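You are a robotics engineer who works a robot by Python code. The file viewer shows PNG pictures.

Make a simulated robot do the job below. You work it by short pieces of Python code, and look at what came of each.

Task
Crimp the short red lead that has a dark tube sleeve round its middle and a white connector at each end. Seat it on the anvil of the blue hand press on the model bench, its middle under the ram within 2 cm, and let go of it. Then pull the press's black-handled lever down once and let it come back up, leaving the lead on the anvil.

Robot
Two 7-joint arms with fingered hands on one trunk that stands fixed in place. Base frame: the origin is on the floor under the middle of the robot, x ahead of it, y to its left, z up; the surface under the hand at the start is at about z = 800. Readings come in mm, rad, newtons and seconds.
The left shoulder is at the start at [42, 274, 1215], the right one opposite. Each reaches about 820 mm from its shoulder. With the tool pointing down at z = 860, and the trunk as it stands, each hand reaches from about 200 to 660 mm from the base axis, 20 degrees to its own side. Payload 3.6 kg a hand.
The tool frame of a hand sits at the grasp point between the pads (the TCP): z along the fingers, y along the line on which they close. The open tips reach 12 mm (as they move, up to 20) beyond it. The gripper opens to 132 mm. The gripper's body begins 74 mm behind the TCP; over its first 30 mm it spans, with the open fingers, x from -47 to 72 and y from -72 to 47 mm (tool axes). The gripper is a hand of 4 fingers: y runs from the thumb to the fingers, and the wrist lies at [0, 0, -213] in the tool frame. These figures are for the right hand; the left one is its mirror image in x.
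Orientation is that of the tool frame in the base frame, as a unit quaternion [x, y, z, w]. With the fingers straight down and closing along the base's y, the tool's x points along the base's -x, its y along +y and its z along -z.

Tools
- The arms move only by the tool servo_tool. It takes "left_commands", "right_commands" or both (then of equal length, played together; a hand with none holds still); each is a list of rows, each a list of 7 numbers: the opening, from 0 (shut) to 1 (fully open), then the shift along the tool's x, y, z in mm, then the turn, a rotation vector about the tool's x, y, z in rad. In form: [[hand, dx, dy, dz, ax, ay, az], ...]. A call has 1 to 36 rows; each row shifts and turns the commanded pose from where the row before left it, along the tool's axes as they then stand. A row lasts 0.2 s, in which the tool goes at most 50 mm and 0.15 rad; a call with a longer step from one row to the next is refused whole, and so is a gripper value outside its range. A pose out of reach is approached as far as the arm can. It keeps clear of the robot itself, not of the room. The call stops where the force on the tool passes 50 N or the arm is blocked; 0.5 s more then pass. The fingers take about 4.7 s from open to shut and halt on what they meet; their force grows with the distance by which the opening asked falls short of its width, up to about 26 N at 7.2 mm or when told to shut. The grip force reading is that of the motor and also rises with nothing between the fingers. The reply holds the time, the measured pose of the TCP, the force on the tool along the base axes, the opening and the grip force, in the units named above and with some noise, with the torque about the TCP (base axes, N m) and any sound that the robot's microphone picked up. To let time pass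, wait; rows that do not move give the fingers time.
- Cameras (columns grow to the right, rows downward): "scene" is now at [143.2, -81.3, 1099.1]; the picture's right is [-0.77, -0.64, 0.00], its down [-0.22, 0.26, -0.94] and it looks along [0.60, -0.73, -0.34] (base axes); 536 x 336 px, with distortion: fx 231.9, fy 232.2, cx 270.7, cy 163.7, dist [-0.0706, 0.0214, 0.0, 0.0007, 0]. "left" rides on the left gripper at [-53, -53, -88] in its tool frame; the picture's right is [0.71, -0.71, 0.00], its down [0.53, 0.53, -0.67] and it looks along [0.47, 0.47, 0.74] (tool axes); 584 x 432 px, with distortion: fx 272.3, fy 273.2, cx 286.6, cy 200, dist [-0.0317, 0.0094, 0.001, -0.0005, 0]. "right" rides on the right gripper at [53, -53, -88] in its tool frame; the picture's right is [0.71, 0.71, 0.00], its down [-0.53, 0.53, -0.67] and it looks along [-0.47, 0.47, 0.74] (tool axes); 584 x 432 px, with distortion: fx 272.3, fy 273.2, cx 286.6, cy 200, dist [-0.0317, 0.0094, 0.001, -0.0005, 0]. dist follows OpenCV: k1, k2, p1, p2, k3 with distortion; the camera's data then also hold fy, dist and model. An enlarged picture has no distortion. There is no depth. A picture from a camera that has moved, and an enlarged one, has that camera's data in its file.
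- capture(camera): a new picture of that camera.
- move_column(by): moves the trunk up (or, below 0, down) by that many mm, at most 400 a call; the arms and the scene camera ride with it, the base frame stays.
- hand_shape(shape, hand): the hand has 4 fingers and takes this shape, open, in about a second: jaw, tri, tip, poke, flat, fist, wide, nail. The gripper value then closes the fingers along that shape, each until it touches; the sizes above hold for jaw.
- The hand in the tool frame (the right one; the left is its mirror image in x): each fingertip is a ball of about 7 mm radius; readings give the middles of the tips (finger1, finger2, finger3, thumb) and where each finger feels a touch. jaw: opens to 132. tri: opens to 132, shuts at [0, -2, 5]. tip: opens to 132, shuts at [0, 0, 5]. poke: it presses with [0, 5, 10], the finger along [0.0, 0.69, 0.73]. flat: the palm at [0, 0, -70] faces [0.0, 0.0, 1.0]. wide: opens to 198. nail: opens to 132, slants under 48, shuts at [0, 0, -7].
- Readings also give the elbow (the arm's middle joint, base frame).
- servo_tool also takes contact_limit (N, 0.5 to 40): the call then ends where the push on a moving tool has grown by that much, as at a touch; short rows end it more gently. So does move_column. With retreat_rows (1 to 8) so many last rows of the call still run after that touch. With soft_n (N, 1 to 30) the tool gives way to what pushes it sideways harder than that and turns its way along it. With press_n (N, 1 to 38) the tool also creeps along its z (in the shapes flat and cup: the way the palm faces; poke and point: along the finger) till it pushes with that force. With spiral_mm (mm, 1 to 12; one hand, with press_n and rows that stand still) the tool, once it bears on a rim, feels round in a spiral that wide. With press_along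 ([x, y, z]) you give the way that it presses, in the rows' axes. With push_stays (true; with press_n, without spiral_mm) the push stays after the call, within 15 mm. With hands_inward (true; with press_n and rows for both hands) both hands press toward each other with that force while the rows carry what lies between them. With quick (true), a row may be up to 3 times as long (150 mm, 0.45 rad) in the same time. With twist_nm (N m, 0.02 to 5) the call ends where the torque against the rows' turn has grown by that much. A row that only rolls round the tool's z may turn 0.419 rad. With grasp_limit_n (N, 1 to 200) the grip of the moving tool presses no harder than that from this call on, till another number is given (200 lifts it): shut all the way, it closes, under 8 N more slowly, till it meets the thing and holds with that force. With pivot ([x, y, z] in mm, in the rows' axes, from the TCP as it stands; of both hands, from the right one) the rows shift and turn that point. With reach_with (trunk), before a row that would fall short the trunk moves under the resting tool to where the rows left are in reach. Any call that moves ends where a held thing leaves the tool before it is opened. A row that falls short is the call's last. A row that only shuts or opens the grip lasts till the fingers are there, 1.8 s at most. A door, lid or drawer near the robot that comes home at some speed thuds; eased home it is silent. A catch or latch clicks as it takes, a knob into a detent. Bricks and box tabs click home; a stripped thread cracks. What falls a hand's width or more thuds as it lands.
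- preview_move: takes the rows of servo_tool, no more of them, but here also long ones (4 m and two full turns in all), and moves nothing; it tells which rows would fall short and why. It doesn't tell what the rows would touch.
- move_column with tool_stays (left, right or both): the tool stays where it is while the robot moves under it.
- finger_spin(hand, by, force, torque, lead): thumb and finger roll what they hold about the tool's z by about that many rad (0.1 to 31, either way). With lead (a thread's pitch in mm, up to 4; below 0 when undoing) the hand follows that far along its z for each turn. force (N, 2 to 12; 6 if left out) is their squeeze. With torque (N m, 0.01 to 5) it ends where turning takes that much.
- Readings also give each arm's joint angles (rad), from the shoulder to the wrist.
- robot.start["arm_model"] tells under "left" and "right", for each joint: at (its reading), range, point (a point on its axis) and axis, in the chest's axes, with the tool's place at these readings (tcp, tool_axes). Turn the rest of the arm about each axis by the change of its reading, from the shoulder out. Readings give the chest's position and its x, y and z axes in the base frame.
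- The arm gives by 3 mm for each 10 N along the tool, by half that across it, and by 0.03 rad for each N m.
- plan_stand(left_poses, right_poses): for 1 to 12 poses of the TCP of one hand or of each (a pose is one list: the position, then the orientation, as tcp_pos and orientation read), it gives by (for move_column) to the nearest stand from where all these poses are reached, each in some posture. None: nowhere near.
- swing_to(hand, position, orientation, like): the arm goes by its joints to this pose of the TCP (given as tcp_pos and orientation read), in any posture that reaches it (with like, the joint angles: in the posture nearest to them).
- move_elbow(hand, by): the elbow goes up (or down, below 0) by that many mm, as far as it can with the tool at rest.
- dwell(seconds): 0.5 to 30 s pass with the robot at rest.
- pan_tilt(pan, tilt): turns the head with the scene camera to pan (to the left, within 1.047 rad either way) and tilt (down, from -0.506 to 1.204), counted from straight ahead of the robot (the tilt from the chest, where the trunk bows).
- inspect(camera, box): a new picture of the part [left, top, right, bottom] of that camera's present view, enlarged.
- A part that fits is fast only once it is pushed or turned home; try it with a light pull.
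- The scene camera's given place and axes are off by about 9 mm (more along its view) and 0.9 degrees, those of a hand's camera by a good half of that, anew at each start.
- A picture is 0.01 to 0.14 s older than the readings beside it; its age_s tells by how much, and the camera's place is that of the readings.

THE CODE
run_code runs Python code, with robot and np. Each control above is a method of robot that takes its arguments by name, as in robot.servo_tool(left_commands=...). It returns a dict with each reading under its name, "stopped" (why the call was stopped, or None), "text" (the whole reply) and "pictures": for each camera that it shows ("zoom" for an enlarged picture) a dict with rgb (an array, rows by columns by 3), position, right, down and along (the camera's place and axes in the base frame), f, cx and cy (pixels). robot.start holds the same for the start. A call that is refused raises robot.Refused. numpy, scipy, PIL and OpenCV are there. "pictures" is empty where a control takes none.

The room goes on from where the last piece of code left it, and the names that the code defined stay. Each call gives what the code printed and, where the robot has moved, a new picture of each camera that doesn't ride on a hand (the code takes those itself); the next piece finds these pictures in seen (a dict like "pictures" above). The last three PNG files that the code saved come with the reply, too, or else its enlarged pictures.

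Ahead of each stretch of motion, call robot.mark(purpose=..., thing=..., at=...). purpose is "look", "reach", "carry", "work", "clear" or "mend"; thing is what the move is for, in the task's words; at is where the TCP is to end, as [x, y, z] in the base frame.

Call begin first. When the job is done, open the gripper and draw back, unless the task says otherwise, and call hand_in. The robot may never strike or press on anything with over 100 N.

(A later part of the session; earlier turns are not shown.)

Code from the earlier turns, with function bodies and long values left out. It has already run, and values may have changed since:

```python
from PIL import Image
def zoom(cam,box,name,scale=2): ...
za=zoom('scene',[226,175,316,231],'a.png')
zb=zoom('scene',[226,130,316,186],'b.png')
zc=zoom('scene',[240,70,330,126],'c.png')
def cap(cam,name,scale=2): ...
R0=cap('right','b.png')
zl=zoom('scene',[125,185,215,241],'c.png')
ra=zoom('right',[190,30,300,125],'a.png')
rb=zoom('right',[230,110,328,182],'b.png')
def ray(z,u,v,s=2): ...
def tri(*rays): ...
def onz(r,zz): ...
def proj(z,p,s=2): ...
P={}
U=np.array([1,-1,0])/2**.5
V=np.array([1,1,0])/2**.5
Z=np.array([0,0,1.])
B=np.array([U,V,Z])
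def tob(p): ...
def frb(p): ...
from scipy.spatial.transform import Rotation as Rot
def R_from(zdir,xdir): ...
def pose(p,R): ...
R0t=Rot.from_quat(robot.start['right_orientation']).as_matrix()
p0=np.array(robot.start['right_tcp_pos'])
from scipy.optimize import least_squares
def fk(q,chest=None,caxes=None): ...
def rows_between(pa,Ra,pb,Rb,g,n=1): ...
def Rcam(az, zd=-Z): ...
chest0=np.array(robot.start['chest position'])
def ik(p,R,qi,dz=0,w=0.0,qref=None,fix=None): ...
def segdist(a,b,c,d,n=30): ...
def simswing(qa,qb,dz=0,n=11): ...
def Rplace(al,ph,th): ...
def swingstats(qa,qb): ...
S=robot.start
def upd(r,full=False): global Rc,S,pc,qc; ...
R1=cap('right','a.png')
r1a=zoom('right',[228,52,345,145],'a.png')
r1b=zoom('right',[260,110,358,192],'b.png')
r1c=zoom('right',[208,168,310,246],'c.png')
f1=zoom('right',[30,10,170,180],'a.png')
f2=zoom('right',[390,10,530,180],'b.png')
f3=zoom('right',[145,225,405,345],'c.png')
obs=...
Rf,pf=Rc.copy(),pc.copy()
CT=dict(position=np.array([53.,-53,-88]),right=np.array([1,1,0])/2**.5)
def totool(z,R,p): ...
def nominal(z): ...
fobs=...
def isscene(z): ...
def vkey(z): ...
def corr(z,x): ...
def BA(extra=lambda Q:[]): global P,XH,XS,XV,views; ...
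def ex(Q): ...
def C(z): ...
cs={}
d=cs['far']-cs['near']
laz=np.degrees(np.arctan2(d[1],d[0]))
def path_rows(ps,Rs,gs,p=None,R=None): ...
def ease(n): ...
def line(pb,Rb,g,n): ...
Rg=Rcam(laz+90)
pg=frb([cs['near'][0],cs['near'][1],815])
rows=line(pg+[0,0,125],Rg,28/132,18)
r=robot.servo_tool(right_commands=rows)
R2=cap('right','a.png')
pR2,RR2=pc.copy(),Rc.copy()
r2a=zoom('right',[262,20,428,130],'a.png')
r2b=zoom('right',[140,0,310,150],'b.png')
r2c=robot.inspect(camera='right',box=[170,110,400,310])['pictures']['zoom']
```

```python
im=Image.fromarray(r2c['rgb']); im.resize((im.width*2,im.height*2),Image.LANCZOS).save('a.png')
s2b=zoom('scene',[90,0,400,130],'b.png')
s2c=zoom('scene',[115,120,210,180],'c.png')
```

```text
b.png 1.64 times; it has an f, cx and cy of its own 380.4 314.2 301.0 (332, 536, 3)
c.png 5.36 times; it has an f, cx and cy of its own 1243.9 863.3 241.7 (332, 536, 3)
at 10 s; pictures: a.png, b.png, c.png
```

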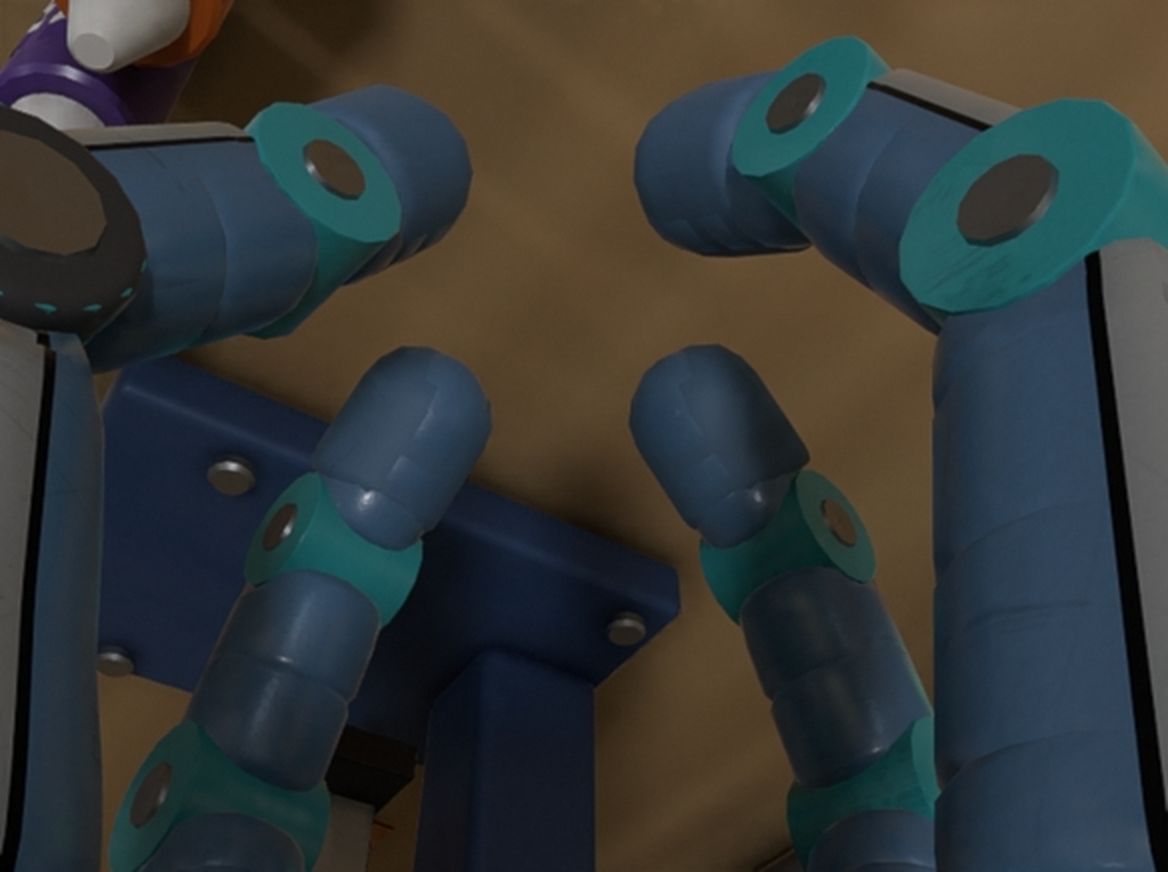

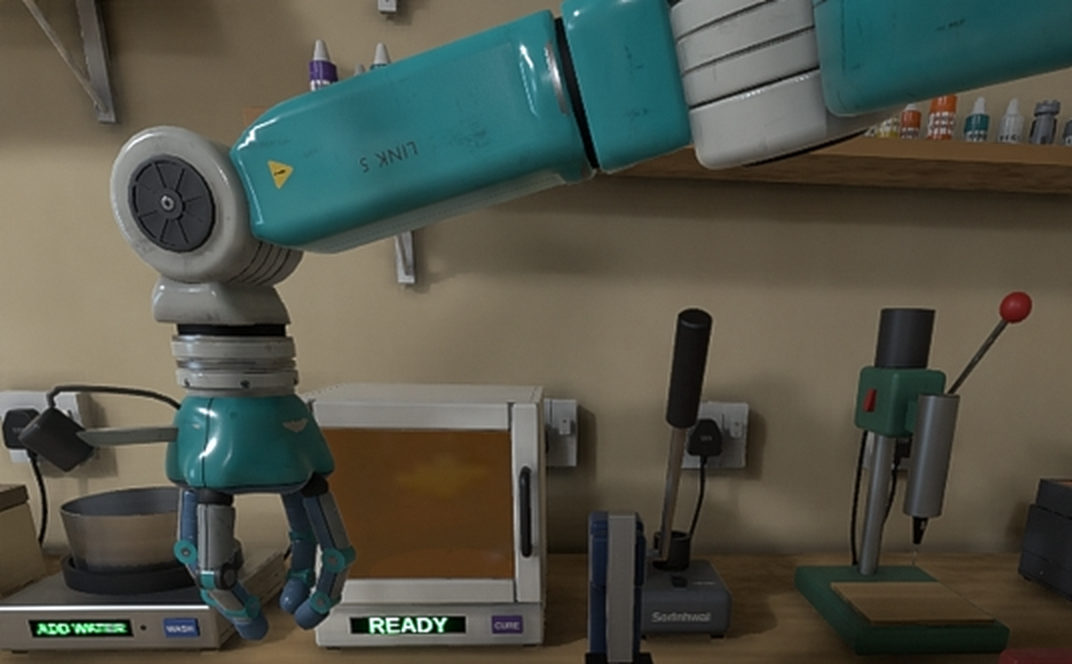

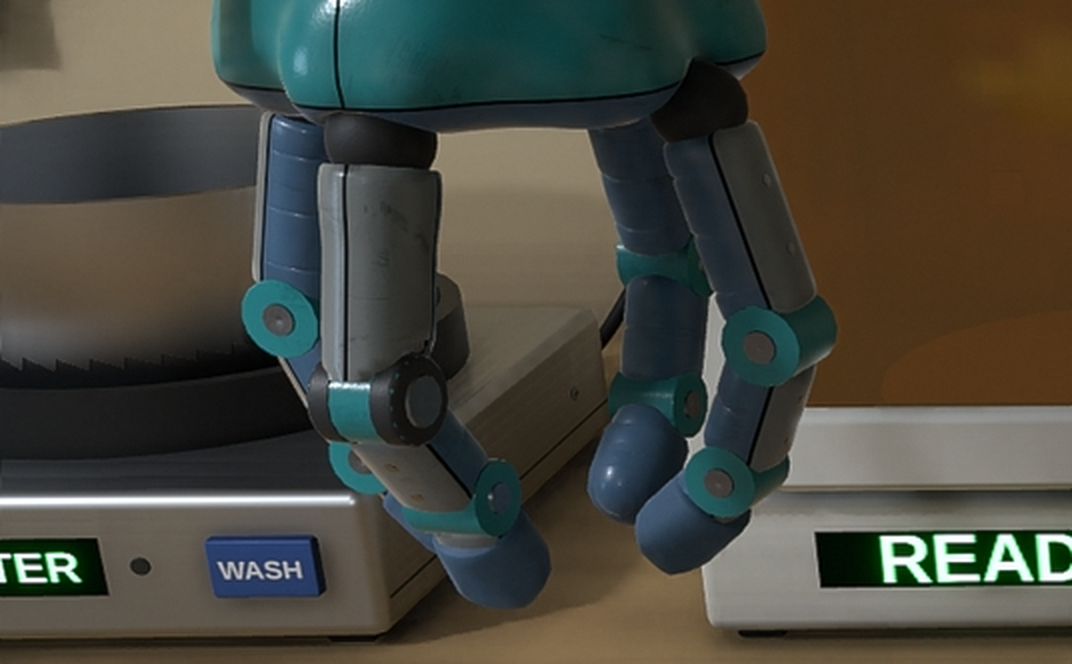

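```python
obs['green'].append((r2b,525,97)); obs['yellow'].append((r2b,375,425)); obs['orange'].append((r2b,291,707))
obs['connFar'].append((r2a,1040.5,457)); obs['connNear']=[(rb,586,517),(r2a,134.5,471)]
obs['boltFL'].append((r2c,231,481)); obs['boltBL'].append((r2c,627,633)); obs['boltFR'].append((r2c,115,665))
obs['p1']=[(s2c,277,318),(r2c,1005,198)]; obs['p3']=[(s2c,757,348),(r2c,150,792)]; obs['d3']=[(s2c,718,483),(r2c,278,527)]; obs['dt']=[(s2c,500,497),(r2c,337,168)]; obs['pt']=[(s2c,422,398),(R2,317,308)]
BA(ex)
for n in('p1','p3','d3','dt','pt'): print(n,RR2.T@(P[n]-pR2))
zt=totool(C(r2c),RR2,pR2); print(zt['position'],r2c['f'])
tips=np.array(S['right_fingertips'])
for t,m in zip(tips,[(718,168),(696,411),(425,412),(390,168)]):
    print(t,proj(zt,t),m,7*2*r2c['f']/((t-zt['position'])@zt['along']), proj(C(s2c),pR2+RR2@t))
# bottle radius, shoulder height
for u,v in [(298,325),(555,385),(440,486)]:
    for zz in (846,850): print(zz,np.linalg.norm((onz(ray(C(r2b),u,v),zz)-P['yellow'])[:2]))
for u,v in [(388,420),(572,395),(595,620),(415,415),(530,400)]:
    p,e=tri(ray(C(zl),u,v),(P['yellow'],Z)); print(p[2],2*e[0])
```

```text
cost 85.77344000690121 XS [  4.004   1.483 -11.548   0.003  -0.005  -0.023] 
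XH [ 3.591  0.92   1.302 -0.008 -0.004  0.006] [0.317 2.549 2.918 0.002 0.002 0.002] 
fing [ 69.048   6.873 -10.371  58.977   7.631 -37.283] 
XV [[-0.057  0.061  0.001 -0.001 -0.    -0.   ]
 [ 0.391 -0.295 -0.558 -0.     0.002  0.001]
 [-0.422  0.27   0.698  0.001 -0.003 -0.   ]]
boltFR [600.9 -47.3 822.2] [0.9 0.9 3.9] [0, 0, 0, 1]
boltFL [600.9  48.5 822.3] [0.8 0.8 3.9] [1, 0, 1, 1]
boltBR [721.  -47.3 822.2] [1.  0.9 4. ] [0, 0]
boltBL [720.7  48.7 822.3] [1. 1. 4.] [1, 1, 0]
htop [ 595.9  -33.5 1108. ] [0.7 0.6 3.8] [0, 0, 0]
ramTL [650.5   9.  982. ] [0.7 0.7 3.8] [0, 2, 1]
ramTR [650.5  -8.  981.8] [0.7 0.8 3.8] [0, 0]
ramTBL [666.9   9.  981.8] [0.7 0.7 3.9] [2, 1]
ramTBR [666.9  -7.9 981.8] [0.7 0.7 3.9] [0, 0]
ramBL [650.5   9.  873.2] [0.8 0.8 3.9] [1, 1]
ramBR [650.5  -8.  873. ] [0.8 0.8 3.9] [0, 1, 3]
green [542.  242.5 867.9] [0.8 1.  3.9] [1, 0, 0]
yellow [539.9 209.5 867.9] [0.8 1.  3.9] [0, 0, 0]
orange [541.9 175.5 867.8] [0.7 0.9 3.9] [0, 1, 0]
purple [540.1 143.5 867.8] [0.8 0.9 3.9] [0, 0]
connFar [678.6 273.1 811.7] [1.1 1.1 4. ] [0, 0, 0]
footFR [647.3 -23.7 871.9] [0.9 0.9 3.9] [1, 3, 1]
footFL [647.4  25.2 872.1] [0.8 0.8 3.9] [0, 0]
footBL [669.7  24.8 872. ] [0.8 0.9 3.9] [0, 0]
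elbow [691.8 -33.6 942.2] [0.9 0.8 3.9] [0, 0]
pcbFR [ 668.4 -209.2  797.6] [1.3 1.6 4.2] [0, 0]
pcbBL [ 733.  -133.6  799.2] [1.1 1.4 4.1] [0, 0]
woodFL [ 831.6 -264.4  830.9] [1.5 2.5 4.4] [0, 0]
woodFR [ 832.7 -393.1  830.5] [1.9 4.  4.6] [1, 1]
woodBL [ 946.6 -261.1  834.2] [2.  3.9 4.7] [0, 0]
viceBolt [ 546.5 -309.1  821.4] [1.5 2.1 4.2] [0, 1]
connNear [595.2 218.  811.6] [0.8 1.  4. ] [2, 0]
p1 [598.9 262.6 972. ] [0.8 1.  3.8] [0, 0]
p3 [580.  173.5 971.9] [0.7 0.9 3.8] [1, 0]
d3 [583.  183.9 945.7] [0.7 0.9 3.8] [1, 1]
dt [570.4 225.9 944. ] [ 4.5  6.6 12.4] [53, 1]
pt [555.7 221.4 969.7] [0.8 1.1 3.9] [4, 63]
p1 [ 46.322  -7.107 -31.305]
p3 [-44.711  -7.229 -31.   ]
d3 [-33.905  -6.507  -4.836]
dt [  4.596 -27.453  -3.218]
pt [ -2.906 -40.872 -28.898]
[ 56.703 -49.207 -87.436] 590.6
[21.3 -0.1  5.1] [696.35  193.255] (718, 168) 76.12924689065343 [461.883 502.33 ]
[ 0.1 21.7  5. ] [685.468 430.937] (696, 411) 64.06826355500952 [631.692 470.289]
[-20.8   0.2   5.6] [411.281 426.551] (425, 412) 63.97225073567888 [676.54  518.121]
[ -0.2 -19.9   5. ] [380.342 207.548] (390, 168) 75.59074691260925 [508.191 546.848]
846 13.073659559765826
850 12.008185885716687
846 14.150888982176095
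850 14.929335850131555
846 13.033657007197478
850 11.61961619115054
848.1796907500039 13.2
844.9405843119689 14.6
799.2515562668798 13.2
847.8319958974554 9.2
845.6376504906569 8.2
at 10 s; pictures: none, as the robot has not moved
```

```python
del obs['dt'],obs['pt']
BA(ex); piv=P['elbow']; htop=P['htop']
print('conn bottom corner',tob(tri(ray(C(zl),411,265),ray(C(r2a),960,366))[0]),'top corner',tob(tri(ray(C(zl),401,213),ray(C(r2a),993,405))[0]))
print('col FL foot',tob(tri(ray(C(za),394,229),ray(C(r1b),590,92),ray(C(r2c),490,648))[0]))
print('col FL top',tob(tri(ray(C(zb),400,120),ray(C(r1b),658,572),ray(C(ra),366,688))[0]))
print('head FL top',tob(tri(ray(C(zb),408,172),ray(C(r1b),528,478))[0]),'head FL bottom',tob(tri(ray(C(zb),408,348),ray(C(r1b),520,340))[0]))
print('foot FL bottom',tob(tri(ray(C(za),382,138),ray(C(r1b),400,38))[0]))
print('base FL top',tob(tri(ray(C(za),212,577),ray(C(r1a),364,73),ray(C(ra),982,594))[0]))
def onu(r,u):
    o,d=r; return tob(o+d*(u-o@U)/(d@U))
print([onu(ray(C(za),*q),569) for q in [(500,641),(500,568),(197,590),(848,575)]])
```

```text
cost 18.679627814469217 XS [  3.821   0.844 -11.125   0.002  -0.005  -0.023] 
XH [ 3.575  0.806  1.461 -0.008 -0.004  0.007] [0.316 2.539 2.912 0.002 0.002 0.002] 
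fing [ 68.985   6.886 -10.287  58.928   7.659 -37.171] 
XV [[-0.068  0.055  0.012 -0.001 -0.    -0.   ]
 [ 0.388 -0.243 -0.53   0.     0.002  0.001]
 [-0.443  0.223  0.632 -0.    -0.002 -0.   ]]
boltFR [600.9 -47.2 822.4] [0.9 0.8 3.9] [0, 0, 0, 0]
boltFL [600.9  48.6 822.5] [0.8 0.8 3.9] [1, 0, 1, 1]
boltBR [720.9 -47.2 822.3] [1.  0.9 3.9] [1, 0]
boltBL [720.7  48.7 822.4] [1.  0.9 3.9] [1, 1, 0]
htop [ 596.   -33.4 1108. ] [0.7 0.6 3.8] [0, 0, 0]
ramTL [650.5   9.  982. ] [0.7 0.7 3.8] [0, 2, 1]
ramTR [650.5  -7.9 981.8] [0.7 0.7 3.8] [0, 0]
ramTBL [666.9   9.1 981.8] [0.7 0.7 3.9] [2, 1]
ramTBR [666.9  -7.8 981.8] [0.7 0.7 3.8] [0, 0]
ramBL [650.5   9.1 873.3] [0.8 0.7 3.9] [1, 1]
ramBR [650.5  -7.9 873.1] [0.8 0.8 3.9] [0, 1, 3]
green [542.1 242.6 868.1] [0.8 1.  3.8] [1, 0, 0]
yellow [540.1 209.5 868.1] [0.8 1.  3.8] [0, 0, 0]
orange [542.  175.5 868. ] [0.8 0.9 3.8] [1, 1, 0]
purple [540.2 143.6 868.1] [0.8 0.9 3.8] [0, 0]
connFar [678.6 273.  811.9] [1.1 1.1 4. ] [0, 0, 0]
footFR [647.3 -23.6 872. ] [0.9 0.9 3.9] [1, 3, 2]
footFL [647.4  25.3 872.2] [0.8 0.8 3.9] [0, 0]
footBL [669.7  24.9 872. ] [0.8 0.9 3.9] [0, 0]
elbow [691.8 -33.5 942.2] [0.9 0.8 3.9] [0, 0]
pcbFR [ 668.5 -209.1  797.5] [1.3 1.6 4.2] [0, 0]
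pcbBL [ 733.  -133.6  799.1] [1.1 1.4 4.1] [0, 0]
woodFL [ 831.7 -264.5  830.7] [1.5 2.5 4.3] [0, 0]
woodFR [ 832.9 -393.1  830.2] [1.9 4.  4.5] [1, 1]
woodBL [ 946.8 -261.2  833.8] [2.  3.8 4.6] [0, 0]
viceBolt [ 546.6 -308.9  821.4] [1.5 2.1 4.1] [0, 1]
connNear [595.3 218.  811.8] [0.8 1.  4. ] [2, 0]
p1 [598.9 262.6 972. ] [0.8 1.  3.8] [0, 0]
p3 [580.  173.5 971.8] [0.7 0.9 3.8] [0, 0]
d3 [583.  183.9 945.7] [0.7 0.9 3.8] [0, 0]
conn bottom corner [671.56  275.101 797.727] top corner [671.039 274.884 811.061]
col FL foot [692.16   19.252 820.441]
col FL top [692.117  18.017 966.074]
head FL top [670.238  18.144 961.436] head FL bottom [670.803  18.092 924.584]
foot FL bottom [646.562  24.239 864.247]
base FL top [568.286  57.253 815.337]
[array([569.   ,   5.422, 798.709]), array([569.   ,   5.681, 814.431]), array([569.   ,  60.436, 811.783]), array([569.   , -58.68 , 810.568])]
at 10 s; pictures: none, as the robot has not moved
```

```python
def hand_pts(t):
    pts=[]
    for k,(cx,cy) in enumerate([(1,0),(0,1),(-1,0),(0,-1)]):
        J=[(36,-76,9),(45.3+0.36*(t-21),-31,9.2),(33.9+0.86*(t-21),-4.8-0.18*(t-21),8),(t,5,7)]
        for a,b in zip(J[:-1],J[1:]):
            for s in np.linspace(0,1,7):
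                r_,z_,rad=np.array(a)+s*(np.array(b)-np.array(a)); pts.append([cx*r_,cy*r_,z_,rad-(1.0 if 0<s<1 else 0)*(rad>7.9)])
    for z_,r_ in [(-79,39),(-95,38),(-110,32),(-130,28),(-160,30),(-185,36),(-213,45)]:
        for a in np.linspace(0,2*np.pi,24,endpoint=False): pts.append([r_*np.cos(a),r_*np.sin(a),z_,5])
    pts+=[[60,-60,-100,19],[42,-42,-100,8]]
    return np.array(pts)
ZT=798; ZA=818
boxes={'foot':([646.5,-24.5,863],[670.5,25.6,873]),'ram':([650.3,-8.2,873],[667.2,9.3,982]),'head':([667,-19.5,924],[692,20.5,963]),'col':([690,-20,ZA],[730,21,968]),'base':([567,-59.3,ZT],[732,60.7,ZA]),'boltFL':([595,42.6,ZA],[607,54.6,822.5]),'boltFR':([595,-53.2,ZA],[607,-41.2,822.5]),'boltBR':([715,-53.2,ZA],[727,-41.2,822.5])}
def dbox(X,b):
    d=np.maximum(np.array(b[0])-X,X-np.array(b[1])); return np.linalg.norm(np.maximum(d,0),axis=1)+np.minimum(d.max(1),0)
prof=np.array([(13.7,z) for z in np.arange(798,846.5,1)]+[(r,848.5) for r in np.arange(9,12.6,.5)]+[(9-6*s,848.5+19.6*s) for s in np.linspace(0,1,20)]+[(0,868.1)])
def dbott(X):
    out=[]
    for n in('green','yellow','orange','purple'):
        c=tob(P[n]); r=np.hypot(X[:,0]-c[0],X[:,1]-c[1]); out.append(np.hypot(np.maximum(r[:,None]-prof[None,:,0],0),X[:,2:3]-prof[None,:,1]).min(1))
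    return np.min(out,0)
def clear(p,R,t,pts=None):
    H=hand_pts(t) if pts is None else pts; X=(B@(R@H[:,:3].T+p[:,None])).T
    d={n:round(float((dbox(X,b)-H[:,3]).min()),1) for n,b in boxes.items()}; d['bott']=round(float((dbott(X)-H[:,3]).min()),1)
    L=tob(piv)+np.linspace(0,1,40)[:,None]*(tob(htop)-tob(piv)); lr=np.where(np.linspace(0,1,40)>0.58,11,6.5)
    d['lever']=round(float((np.linalg.norm(X[:,None]-L[None],axis=2)-lr[None]-H[:,3:4]).min()),1)
    return d
def hdir(az): a=np.radians(az); return U*np.cos(a)+V*np.sin(a)
def lean(R,az,deg): return Rot.from_rotvec(np.cross(Z,hdir(az))*np.radians(deg)).as_matrix()@R
d=tob(P['connFar']-P['connNear']); laz=np.degrees(np.arctan2(d[1],d[0])); print(laz,np.linalg.norm(d))
cn=P['connNear']
def pick(yaw,az,deg,t):
    R=lean(Rcam(laz+90+yaw),az,deg); tp=np.array([[t,0,0],[0,t,0],[-t,0,0],[0,-t,0]])@R.T
    h=7.3-tp[:,2].min(); g=np.array([cn[0],cn[1],ZT+h]); return g-5*R[:,2],R,h+tp[:,2]*15.3/t
for yaw in (0,-4,-8):
  for az in (-57,-35,-12):
    for deg in (8,10,12):
        p,R,hs=pick(yaw,az,deg,19)
        print(yaw,az,deg,'heights',hs.round(1),'bottle gap',[clear(p+Z*k,R,19)['bott'] for k in (0,10,20)],clear(p,R,15.3)['bott'])
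```

```text
33.442253912998076 99.75747846648467
0 -57 8 heights [10.7  7.7  7.7 10.7] bottle gap [-3.3, 0.9, 4.3] -2.6
0 -57 10 heights [11.5  7.8  7.8 11.5] bottle gap [-3.1, 1.3, 4.7] -2.3
0 -57 12 heights [12.4  7.9  7.8 12.3] bottle gap [-2.5, 1.8, 5.2] -1.8
0 -35 8 heights [10.6  7.8  8.9 11.7] bottle gap [-0.8, 2.9, 5.8] -0.1
0 -35 10 heights [11.4  7.9  9.3 12.8] bottle gap [0.3, 4.0, 6.8] 1.0
0 -35 12 heights [12.2  8.   9.7 13.8] bottle gap [1.5, 4.7, 7.4] 2.3
0 -12 8 heights [10.   7.8  9.9 12.1] bottle gap [0.3, 4.1, 7.0] 1.2
0 -12 10 heights [10.6  7.9 10.6 13.3] bottle gap [2.3, 5.6, 7.9] 3.1
0 -12 12 heights [11.3  8.1 11.2 14.4] bottle gap [4.2, 6.7, 8.3] 5.2
-4 -57 8 heights [10.7  7.7  7.9 10.9] bottle gap [-1.2, 2.5, 5.5] -0.2
-4 -57 10 heights [11.5  7.8  8.  11.8] bottle gap [-0.6, 3.4, 6.6] 0.1
-4 -57 12 heights [12.4  7.9  8.2 12.6] bottle gap [-0.2, 3.9, 7.1] 0.4
-4 -35 8 heights [10.5  7.8  9.1 11.8] bottle gap [-0.7, 3.1, 6.1] 0.3
-4 -35 10 heights [11.3  7.9  9.5 12.9] bottle gap [1.4, 4.8, 7.5] 2.3
-4 -35 12 heights [12.1  8.  10.  14. ] bottle gap [3.6, 6.1, 8.3] 4.4
-4 -12 8 heights [ 9.8  7.8 10.1 12.1] bottle gap [-1.2, 2.9, 6.0] -0.2
-4 -12 10 heights [10.4  7.9 10.8 13.2] bottle gap [0.9, 4.5, 7.3] 1.9
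-4 -12 12 heights [11.   8.1 11.4 14.4] bottle gap [2.9, 5.7, 8.1] 3.9
-8 -57 8 heights [10.7  7.7  8.1 11.1] bottle gap [-2.6, 1.5, 4.7] -1.5
-8 -57 10 heights [11.5  7.8  8.3 12. ] bottle gap [-0.8, 3.0, 5.9] 0.3
-8 -57 12 heights [12.4  7.9  8.5 13. ] bottle gap [1.2, 4.5, 7.1] 2.1
-8 -35 8 heights [10.4  7.8  9.3 11.9] bottle gap [-1.8, 2.2, 5.4] -0.8
-8 -35 10 heights [11.2  7.9  9.8 13. ] bottle gap [0.4, 4.0, 6.8] 1.3
-8 -35 12 heights [12.   8.  10.3 14.2] bottle gap [2.5, 5.3, 7.7] 3.5
-8 -12 8 heights [ 9.6  7.8 10.2 12. ] bottle gap [-2.1, 2.1, 5.3] -1.1
-8 -12 10 heights [10.2  7.9 10.9 13.2] bottle gap [-0.0, 3.7, 6.7] 1.1
-8 -12 12 heights [10.8  8.1 11.6 14.4] bottle gap [2.1, 5.0, 7.5] 3.1
at 10 s; pictures: none, as the robot has not moved
```

```python
pg,Rg,hs=pick(-4,-35,12,18.5); print(tob(pg),hs,clear(pg,Rg,18.5))
def lead_frame(az): x=hdir(az); return np.array([x,np.cross(Z,x),Z]).T   # x: held end to far end
RL=lead_frame(laz); pL=np.array([cn[0],cn[1],ZT+7])
G_R=RL.T@Rg; G_p=RL.T@(pg-pL)     # tool in the lead's frame (origin: held connector's centre)
RAM=frb([658.7,0.6,0])
corn=np.array([[a,b,c] for a in(-6.4,6.4) for b in(-5.4,5.4) for c in(-7,7)])
LP=np.array([list(c)+[0] for c in corn]+[list(c+[100,0,0])+[0] for c in corn]+[[x,0,0,4 if 35<=x<=65 else 1.8] for x in range(5,100,5)])
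def place(al,rho,th,du,dv,up=0):
    az=-90+al; R=lean(lean(lead_frame(az),az-90,rho),az+180,th)
    p=RAM+du*U+dv*V-50*hdir(az); Rt=R@G_R; pt=p+R@G_p
    H=hand_pts(15.3); low_h=((Rt@H[:,:3].T)[2]+pt[2]-H[:,3]).min(); low_l=((R@LP[:,:3].T)[2]+p[2]-LP[:,3]).min()
    dz=ZA-min(low_h,low_l)+up
    return pt+dz*Z,Rt,p+dz*Z,R,low_l-low_h
res=[]
for rho in (10,18,25):
 for th in (5,10,15):
  best=None
  for al in (20,30,40,45,50):
    for du in range(-16,1,2):
        for dv in range(-6,17,2):
            o=np.hypot(du,dv)
            if best and o>=best[0]: continue
            pt,Rt,pl_,Rl_,drop=place(al,rho,th,du,dv)
            if tob(pl_)[1]>54: continue
            c=clear(pt,Rt,19); cl=clear(pl_,Rl_,0,LP)
            if min(c['foot'],c['ram'],c['head'],c['col'])>=3 and c['boltFL']>=1 and cl['col']>=3:
                best=(o,al,du,dv,round(drop,1),tob(pt-213*Rt[:,2]).round(),c['foot'],c['lever'],cl['col'])
  print(rho,th,best)
```

```text
[596.181 217.414 813.818] [11.986  7.927  9.868 13.927] {'foot': 143.1, 'ram': 138.6, 'head': 135.6, 'col': 139.1, 'base': 103.6, 'boltFL': 108.9, 'boltFR': 204.0, 'boltBR': 235.4, 'bott': 3.6, 'lever': 166.3}
10 5 None
10 10 (np.float64(15.231546211727817), 50, -14, 6, np.float64(-0.9), array([ 541.,   -9., 1033.]), 3.0, 29.3, 4.3)
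10 15 (np.float64(6.0), 20, 0, 6, np.float64(-0.3), array([ 554.,   62., 1031.]), 3.8, 60.0, 15.1)
18 5 (np.float64(16.0), 50, -16, 0, np.float64(-0.1), array([ 535.,  -49., 1021.]), 3.7, 36.7, 9.3)
18 10 (np.float64(12.0), 50, -12, 0, np.float64(0.0), array([ 526.,  -38., 1021.]), 4.2, 43.4, 5.8)
18 15 (np.float64(6.0), 20, 0, 6, np.float64(0.6), array([ 529.,   49., 1020.]), 3.1, 70.1, 14.3)
25 5 (np.float64(12.0), 50, -12, 0, np.float64(0.9), array([ 526.,  -67., 1008.]), 4.1, 55.5, 5.1)
25 10 (np.float64(8.246211251235321), 50, -8, -2, np.float64(1.3), array([ 518.,  -59., 1008.]), 3.6, 59.8, 3.3)
25 15 (np.float64(7.211102550927978), 50, -6, -4, np.float64(2.7), array([ 508.,  -51., 1008.]), 3.9, 67.4, 4.1)
at 10 s; pictures: none, as the robot has not moved
```

```python
for i in range(3):
    r=robot.capture(camera='right'); print(r['pictures']['right']['position'],r.get('right_tcp_pos'))
print(totool(R2,RR2,pR2)['position'])
q,e=ik(pg,Rg,qc,-3,fix=(2,-1.6)); t,Rt,pts=fk(q); print(q,e,tob(pts[3]),segdist(pts[3],pts[5],piv,htop))
rows=line(pg+[0,0,25],Rg,23/132,9)
print(robot.preview_move(right_commands=rows)['text'])
r=robot.servo_tool(right_commands=rows); upd(r); print('target',tob(pg))
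R3=cap('right','a.png'); pR3,RR3=pc.copy(),Rc.copy()
s3=zoom('scene',[115,170,225,245],'b.png')
r3a=zoom('right',[200,70,360,220],'c.png')
```

```text
[ 591.8 -194.6 1028.5] None
[ 591.8 -194.6 1028.5] None
[ 591.8 -194.6 1028.5] None
[ 55.262 -52.846 -87.776]
[ 1.278  0.684 -1.6    0.866 -1.184  1.103 -1.776] 4.4803674699079263e-13 [ 508.633  -42.642 1140.63 ] 73.66871514341102
every row is in reach
right fingertips at the last pose, as now bent (base frame): [[594.0, -256.0, 835.0], [586.0, -284.0, 830.0], [557.0, -277.0, 832.0], [566.0, -250.0, 837.0]]
t: 12.3
right_tcp_pos: [576.7, -267.7, 838.5]
right_orientation: [0.962, 0.254, 0.008, -0.103]
right_wrist_force: [-0.5, -0.3, -1.1]
right_moment: [-0.03, 0.02, 0.01]
right_gripper_width: 22.7
right_grasp_force: 0.1
right_shape: jaw
right_fingertips: [[18.0, 0.4, 5.2], [1.4, 18.1, 5.0], [-18.0, 0.3, 4.7], [0.4, -18.1, 4.5]]
right_joint angles: [1.293, 0.73, -1.534, 0.937, -1.243, 1.155, -1.724]
right_elbow: [325.4, -402.3, 1151.8]
right joints allow a turn about the tool's z of: [5.061, -1.222]
chest position: [5.3, -0.8, 1185.0]
stopped None tcp [597.081 218.496 838.5  ] zdir [-0.169  0.117 -0.979] elbow [ 514.562  -54.377 1151.8  ] forearm-lever 68
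target [596.181 217.414 813.818]
a.png {'position': array([ 600.7, -213.8,  937.7]), 'right': array([ 0.963, -0.257, -0.088]), 'down': array([-0.177, -0.839,  0.515]), 'along': array([-0.206, -0.48 , -0.853]), 'f': 272.3, 'cx': 286.6, 'cy': 200.0, 'fy': 273.2, 'dist': array([-0.032,  0.009,  0.001, -0.001,  0.   ]), 'model': 'radial', 'age_s': 0.092}
b.png 4.26 times; it has an f, cx and cy of its own 987.5 709.8 -27.1 (332, 536, 3)
c.png 2.89 times; it has an f, cx and cy of its own 787.3 311.1 378.6 (436, 584, 3)
at 12 s; pictures: scene, a.png, b.png, c.png
```

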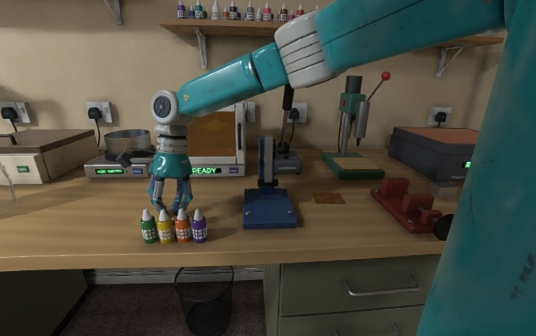

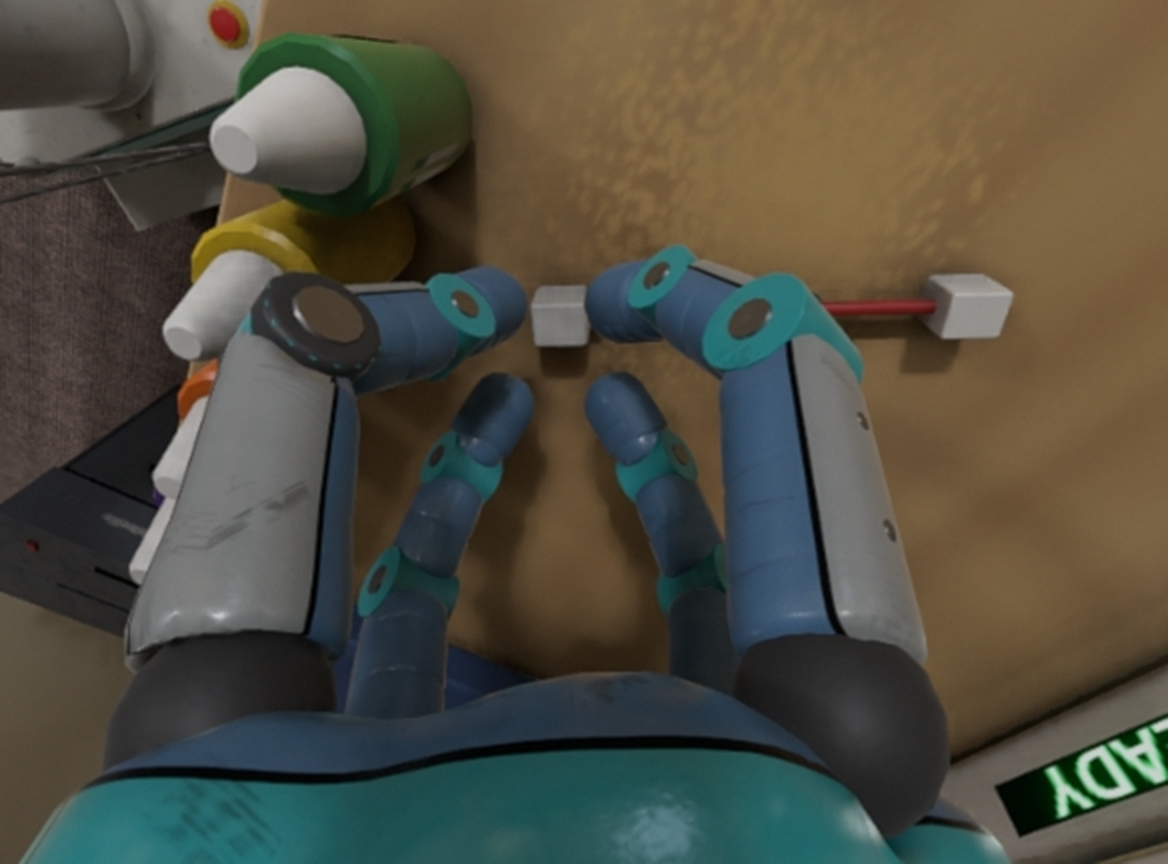

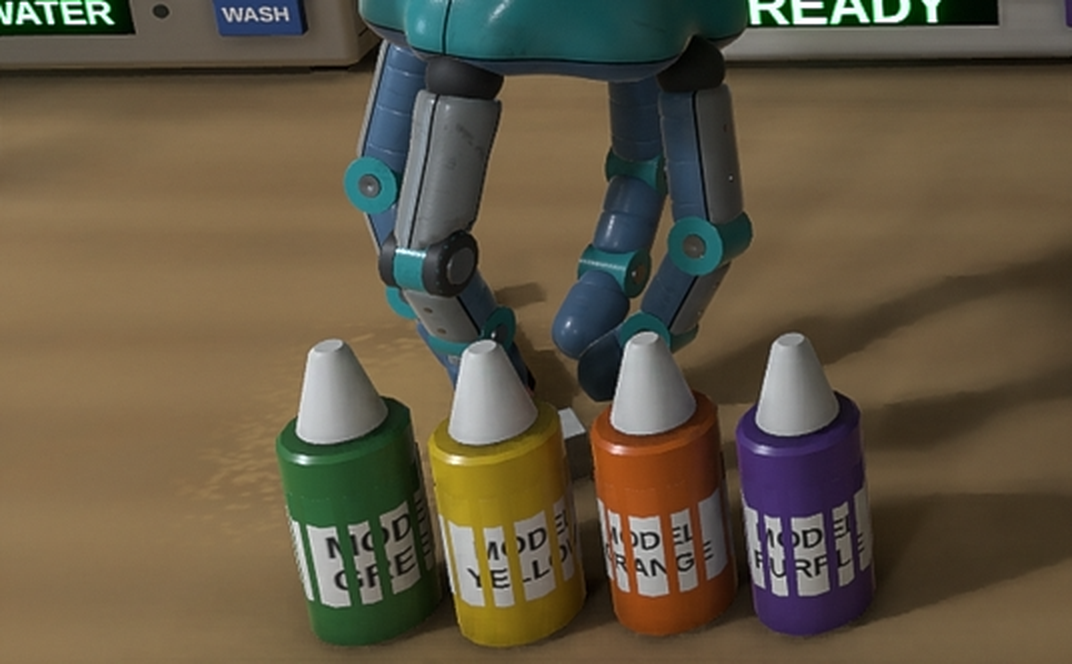

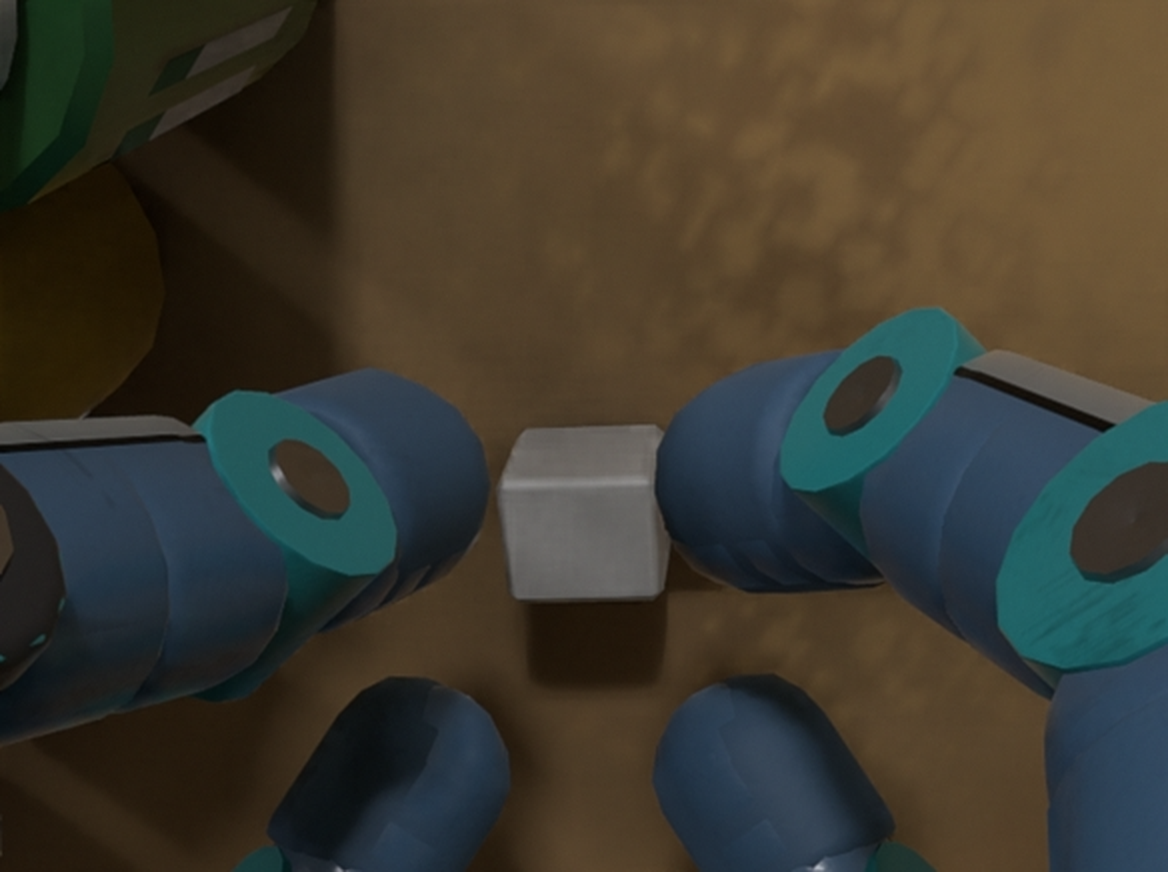

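```python
obs['connNear'].append((r3a,585.5,546)); obs['green'].append((R3,236,149)); obs['yellow'].append((R3,183,343)); obs['connFar'].append((R3,977.5,316))
obs['p1b']=[(s3,369,185),(R3,749,318)]; obs['p3b']=[(s3,693,246),(R3,376,578)]
import io,contextlib
buf=io.StringIO()
with contextlib.redirect_stdout(buf): BA(ex)
print('\n'.join(l for l in buf.getvalue().split('\n') if l.startswith(('cost','X',' [','conn','green','yellow','p1','p3','boltF','ramT','htop','elbow'))))
piv=P['elbow']; htop=P['htop']
zt=totool(R3,RR3,pR3); print(zt['position'],zt['along'])
def campose(z):
    # TCP pose implied by the camera's given place
    n=nominal(z); M=np.array([z['right'],z['down'],z['along']]).T; N=np.array([n['right'],n['down'],n['along']]).T
    R=Rot.from_matrix(M@N.T).as_matrix(); return z['position']-R@np.array([53.3,-53.3,-87.7]),R
pk,Rk=campose(R3); print('tcp by cam',tob(pk),'tips centre',tob(pk+5*Rk[:,2]),'by reading',tob(pc+5*Rc[:,2]),'conn',tob(P['connNear']), tob(onz(ray(C(r3a),585.5,546),P['connNear'][2])))
for n in('p1b','p3b'): print(n,Rk.T@(P[n]-pk))
el2=np.array([329.8,-404.2,1228.4]); w2=pR2-213*RR2[:,2]; dd=(el2-w2)/np.linalg.norm(el2-w2)
for u,v in [(300,97),(330,253),(420,58),(460,212),(540,12),(590,181),(690,145),(720,169),(850,135),(160,126),(112,185)]:
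    p,e=tri(ray(C(s2b),u,v),(w2,dd)); print(round((p-w2)@dd),2*e[0])
s3b=zoom('scene',[200,0,380,130],'a.png')
for q3 in (-1.4,-1.53,-1.8,-2.0,-2.2):
    for h in (0,25,60,100):
        q,e=ik(pg+[0,0,h],Rg,qc,-3,fix=(2,q3)); t,Rt,pts=fk(q,chest0+[0,0,-3]); print(q3,h,tob(pts[3]).round(),round(segdist(pts[3],pts[5],piv,htop,60)),end=' | ')
    print()
```

```text
cost 20.66834068144822 XS [  4.184   0.232 -12.599   0.002  -0.005  -0.023] 
XH [ 3.579  1.356 -0.085 -0.008 -0.003  0.006] [0.311 2.017 2.406 0.002 0.002 0.002] 
XV [[-0.042  0.114 -0.019 -0.001 -0.    -0.   ]
 [ 0.297 -0.188 -0.403  0.     0.002  0.001]
 [-0.53  -0.186  1.195  0.    -0.002 -0.   ]
 [ 0.095  0.34  -0.172  0.     0.    -0.   ]]
boltFR [600.7 -47.4 822.7] [0.7 0.8 3.1] [0, 0, 0, 0]
boltFL [600.7  48.6 822.8] [0.7 0.8 3.1] [1, 0, 1, 1]
htop [ 595.8  -33.7 1108.9] [0.6 0.6 3. ] [0, 0, 0]
ramTL [650.4   8.9 982.6] [0.6 0.7 3. ] [0, 2, 1]
ramTR [650.5  -8.1 982.5] [0.7 0.7 3. ] [0, 0]
ramTBL [666.9   9.  982.5] [0.7 0.7 3.1] [2, 1]
ramTBR [666.9  -8.  982.5] [0.7 0.6 3.1] [0, 0]
green [541.7 242.9 868.5] [0.6 0.9 3. ] [1, 0, 0, 0]
yellow [539.6 209.8 868.5] [0.6 0.8 3. ] [0, 0, 0, 0]
connFar [678.5 273.5 812.1] [0.8 1.  3.1] [0, 0, 0, 1]
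elbow [691.8 -33.7 942.8] [0.8 0.7 3.1] [0, 0]
connNear [595.2 218.3 812.2] [0.6 0.9 3.1] [3, 0, 1]
p1 [598.6 263.  972.7] [0.7 0.9 3. ] [0, 0]
p3 [579.7 173.7 972.5] [0.6 0.8 3. ] [0, 0]
p1b [606.7 259.4 875. ] [0.7 0.9 3. ] [0, 0]
p3b [583.1 176.  868.5] [0.7 0.9 3. ] [1, 0]
[ 53.851 -53.289 -87.076] [-0.471  0.472  0.745]
tcp by cam [597.28  219.159 837.92 ] tips centre [596.441 219.746 833.026] by reading [596.236 219.08  833.607] conn [595.203 218.289 812.193] [595.057 218.45  812.193]
p1b [ 43.789  -8.417 -33.132]
p3b [-43.165  -8.339 -32.673]
71 30.6
50 33.4
132 28.0
125 34.0
190 27.6
191 38.4
240 37.0
251 49.8
308 52.2
-2 40.0
-46 25.6
a.png 2.42 times; it has an f, cx and cy of its own 562.2 218.9 413.5 (332, 536, 3)
-1.4 0 [ 507.  -50. 1120.] 72 | -1.4 25 [ 514.  -57. 1135.] 64 | -1.4 60 [ 521.  -64. 1156.] 64 | -1.4 100 [ 525.  -71. 1180.] 77 | 
-1.53 0 [ 508.  -45. 1132.] 72 | -1.53 25 [ 515.  -52. 1148.] 67 | -1.53 60 [ 521.  -60. 1170.] 71 | -1.53 100 [ 525.  -67. 1194.] 86 | 
-1.8 0 [ 507.  -33. 1154.] 80 | -1.8 25 [ 513.  -40. 1173.] 81 | -1.8 60 [ 518.  -48. 1197.] 89 | -1.8 100 [ 520.  -55. 1222.] 107 | 
-2.0 0 [ 504.  -21. 1169.] 91 | -2.0 25 [ 509.  -28. 1189.] 94 | -2.0 60 [ 512.  -35. 1215.] 105 | -2.0 100 [ 514.  -43. 1241.] 123 | 
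-2.2 0 [ 498.   -8. 1182.] 105 | -2.2 25 [ 502.  -13. 1203.] 109 | -2.2 60 [ 504.  -21. 1230.] 121 | -2.2 100 [ 505.  -29. 1258.] 138 |
at 12 s; pictures: a.png
```

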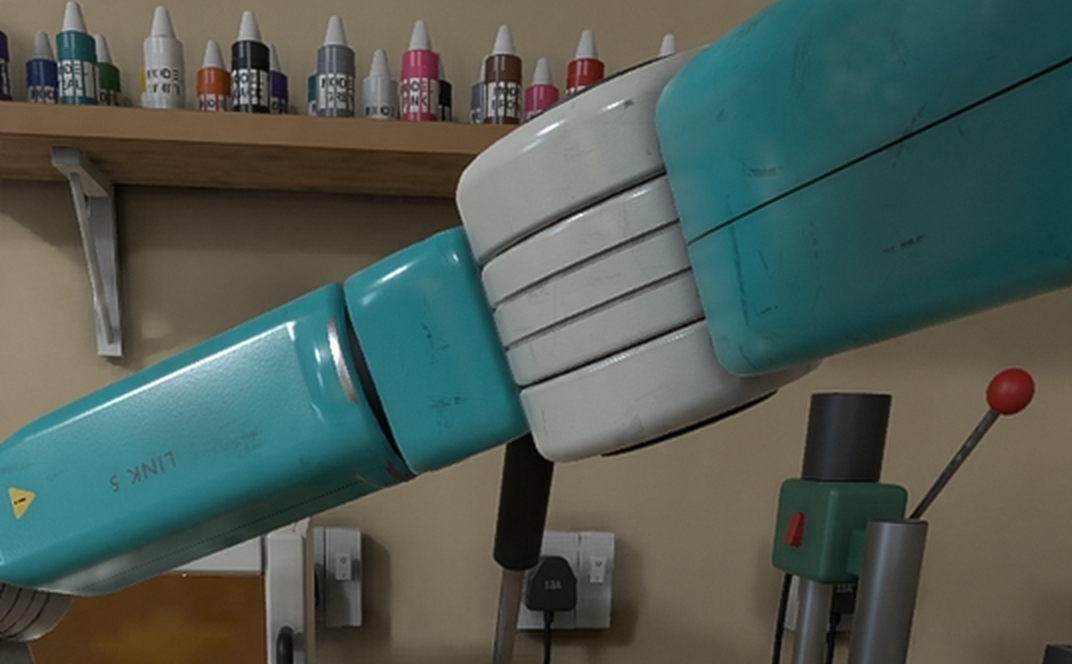

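```python
sh=-0.9*U-1.2*V
dzs=[4,9,14,18,20.5,22,23,24,25,26]
rows=path_rows([pc+sh*min(1,(i+1)/3)-Z*d for i,d in enumerate(dzs)],[Rc]*len(dzs),[23/132]*len(dzs))
r=robot.servo_tool(right_commands=rows,contact_limit=2.0); upd(r)
R4=cap('right','a.png'); pk,Rk=campose(R4); print(tob(pk+5*Rk[:,2]))
r4a=zoom('right',[210,110,350,230],'c.png')
```

```text
t: 14.8
right_tcp_pos: [574.3, -267.6, 815.4]
right_orientation: [0.962, 0.254, 0.009, -0.102]
right_wrist_force: [-0.6, 0.4, 0.6]
right_moment: [-0.02, -0.01, 0.01]
right_gripper_width: 22.7
right_grasp_force: 0.1
right_shape: jaw
right_fingertips: [[18.0, 0.4, 5.2], [1.4, 18.1, 5.0], [-18.0, 0.3, 4.7], [0.4, -18.1, 4.5]]
right_joint angles: [1.258, 0.702, -1.536, 0.901, -1.251, 1.126, -1.745]
right_elbow: [326.1, -395.5, 1137.2]
right joints allow a turn about the tool's z of: [4.887, -1.222]
chest position: [5.2, -0.7, 1184.9]
stopped in row 10 (right hand): the force on the tool changed by as much as was asked; the commanded pose now lies on the row's line, as far along as the tool got
stopped stopped in row 10 (right hand): the force on the tool changed by as much as was asked; the commanded pose now lies on the row's line, as far along as the tool got tcp [595.313 216.87  815.4  ] zdir [-0.166  0.118 -0.979] elbow [ 510.248  -49.073 1137.2  ] forearm-lever 70
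a.png {'position': array([ 597.8, -214.7,  916.1]), 'right': array([ 0.962, -0.258, -0.088]), 'down': array([-0.178, -0.837,  0.517]), 'along': array([-0.207, -0.482, -0.851]), 'f': 272.3, 'cx': 286.6, 'cy': 200.0, 'fy': 273.2, 'dist': array([-0.032,  0.009,  0.001, -0.001,  0.   ]), 'model': 'radial', 'age_s': 0.066}
[595.096 216.784 811.581]
c.png 3.63 times; it has an f, cx and cy of its own 987.9 316.0 327.6 (436, 584, 3)
at 15 s; pictures: scene, a.png, c.png
```

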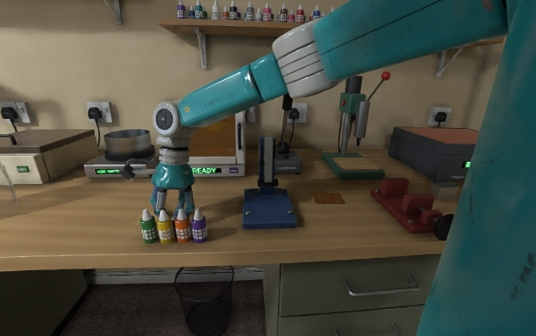

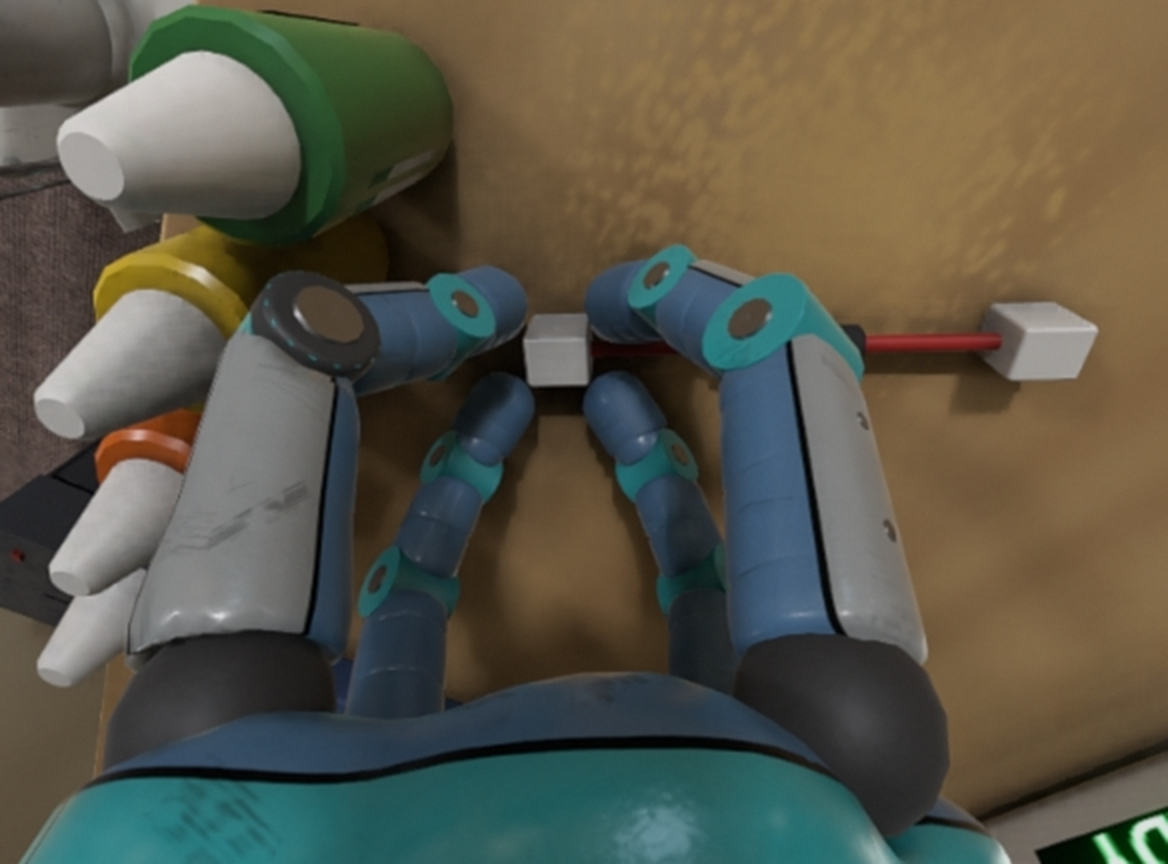

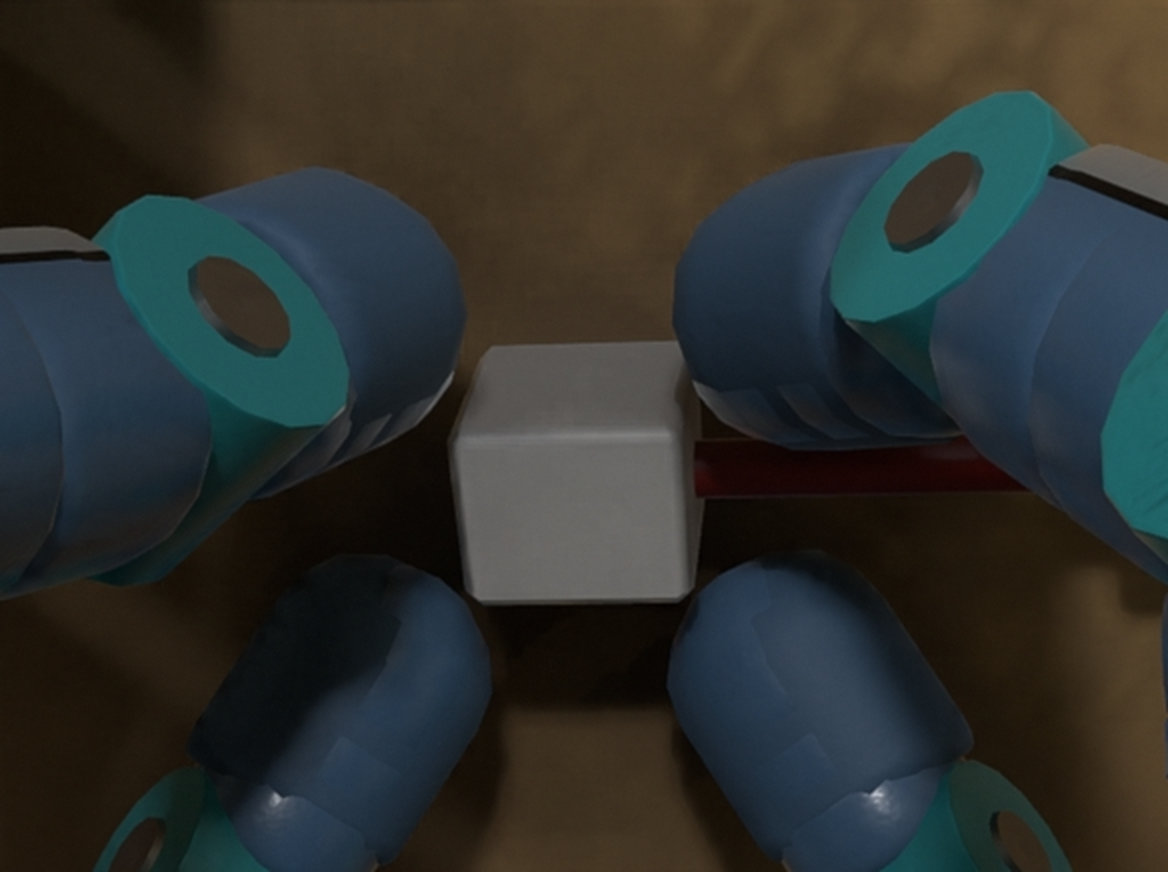

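```python
pT,RT=pc.copy(),Rc.copy()
r=robot.servo_tool(right_commands=[[8/132,0,0,0,0,0,0]],grasp_limit_n=8); upd(r)
R5=cap('right','a.png')
r5a=zoom('right',[210,110,350,230],'c.png')
```

```text
t: 15.7
right_tcp_pos: [573.5, -267.0, 816.0]
right_orientation: [0.962, 0.253, 0.009, -0.103]
right_wrist_force: [-0.4, 0.0, 0.3]
right_mean force: [0.01, 0.01, 0.63]
right_moment: [0.02, -0.04, -0.01]
right_gripper_width: 15.4
right_grasp_force: 8.4
right_shape: jaw
right_fingertips: [[12.1, 0.0, 5.0], [-0.1, 11.9, 4.2], [-12.7, 0.5, 4.0], [0.1, -9.3, 2.9]]
right_touch: [[8.2, 1.3, 4.7], [0.7, 7.4, 4.0], [-7.6, 1.9, 4.2], [-1.8, -5.3, 2.3]]
right_joint angles: [1.257, 0.698, -1.536, 0.897, -1.251, 1.126, -1.745]
right_elbow: [328.4, -397.1, 1137.8]
right joints allow a turn about the tool's z of: [4.887, -1.222]
chest position: [5.3, -0.7, 1184.9]
stopped None tcp [594.323 216.728 816.   ] zdir [-0.168  0.119 -0.979] elbow [ 513.006  -48.578 1137.8  ] forearm-lever 68
a.png {'position': array([ 598. , -214.4,  915.1]), 'right': array([ 0.962, -0.259, -0.087]), 'down': array([-0.179, -0.838,  0.516]), 'along': array([-0.206, -0.481, -0.852]), 'f': 272.3, 'cx': 286.6, 'cy': 200.0, 'fy': 273.2, 'dist': array([-0.032,  0.009,  0.001, -0.001,  0.   ]), 'model': 'radial', 'age_s': 0.084}
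c.png 3.63 times; it has an f, cx and cy of its own 987.9 316.0 327.6 (436, 584, 3)
at 16 s; pictures: scene, a.png, c.png
```

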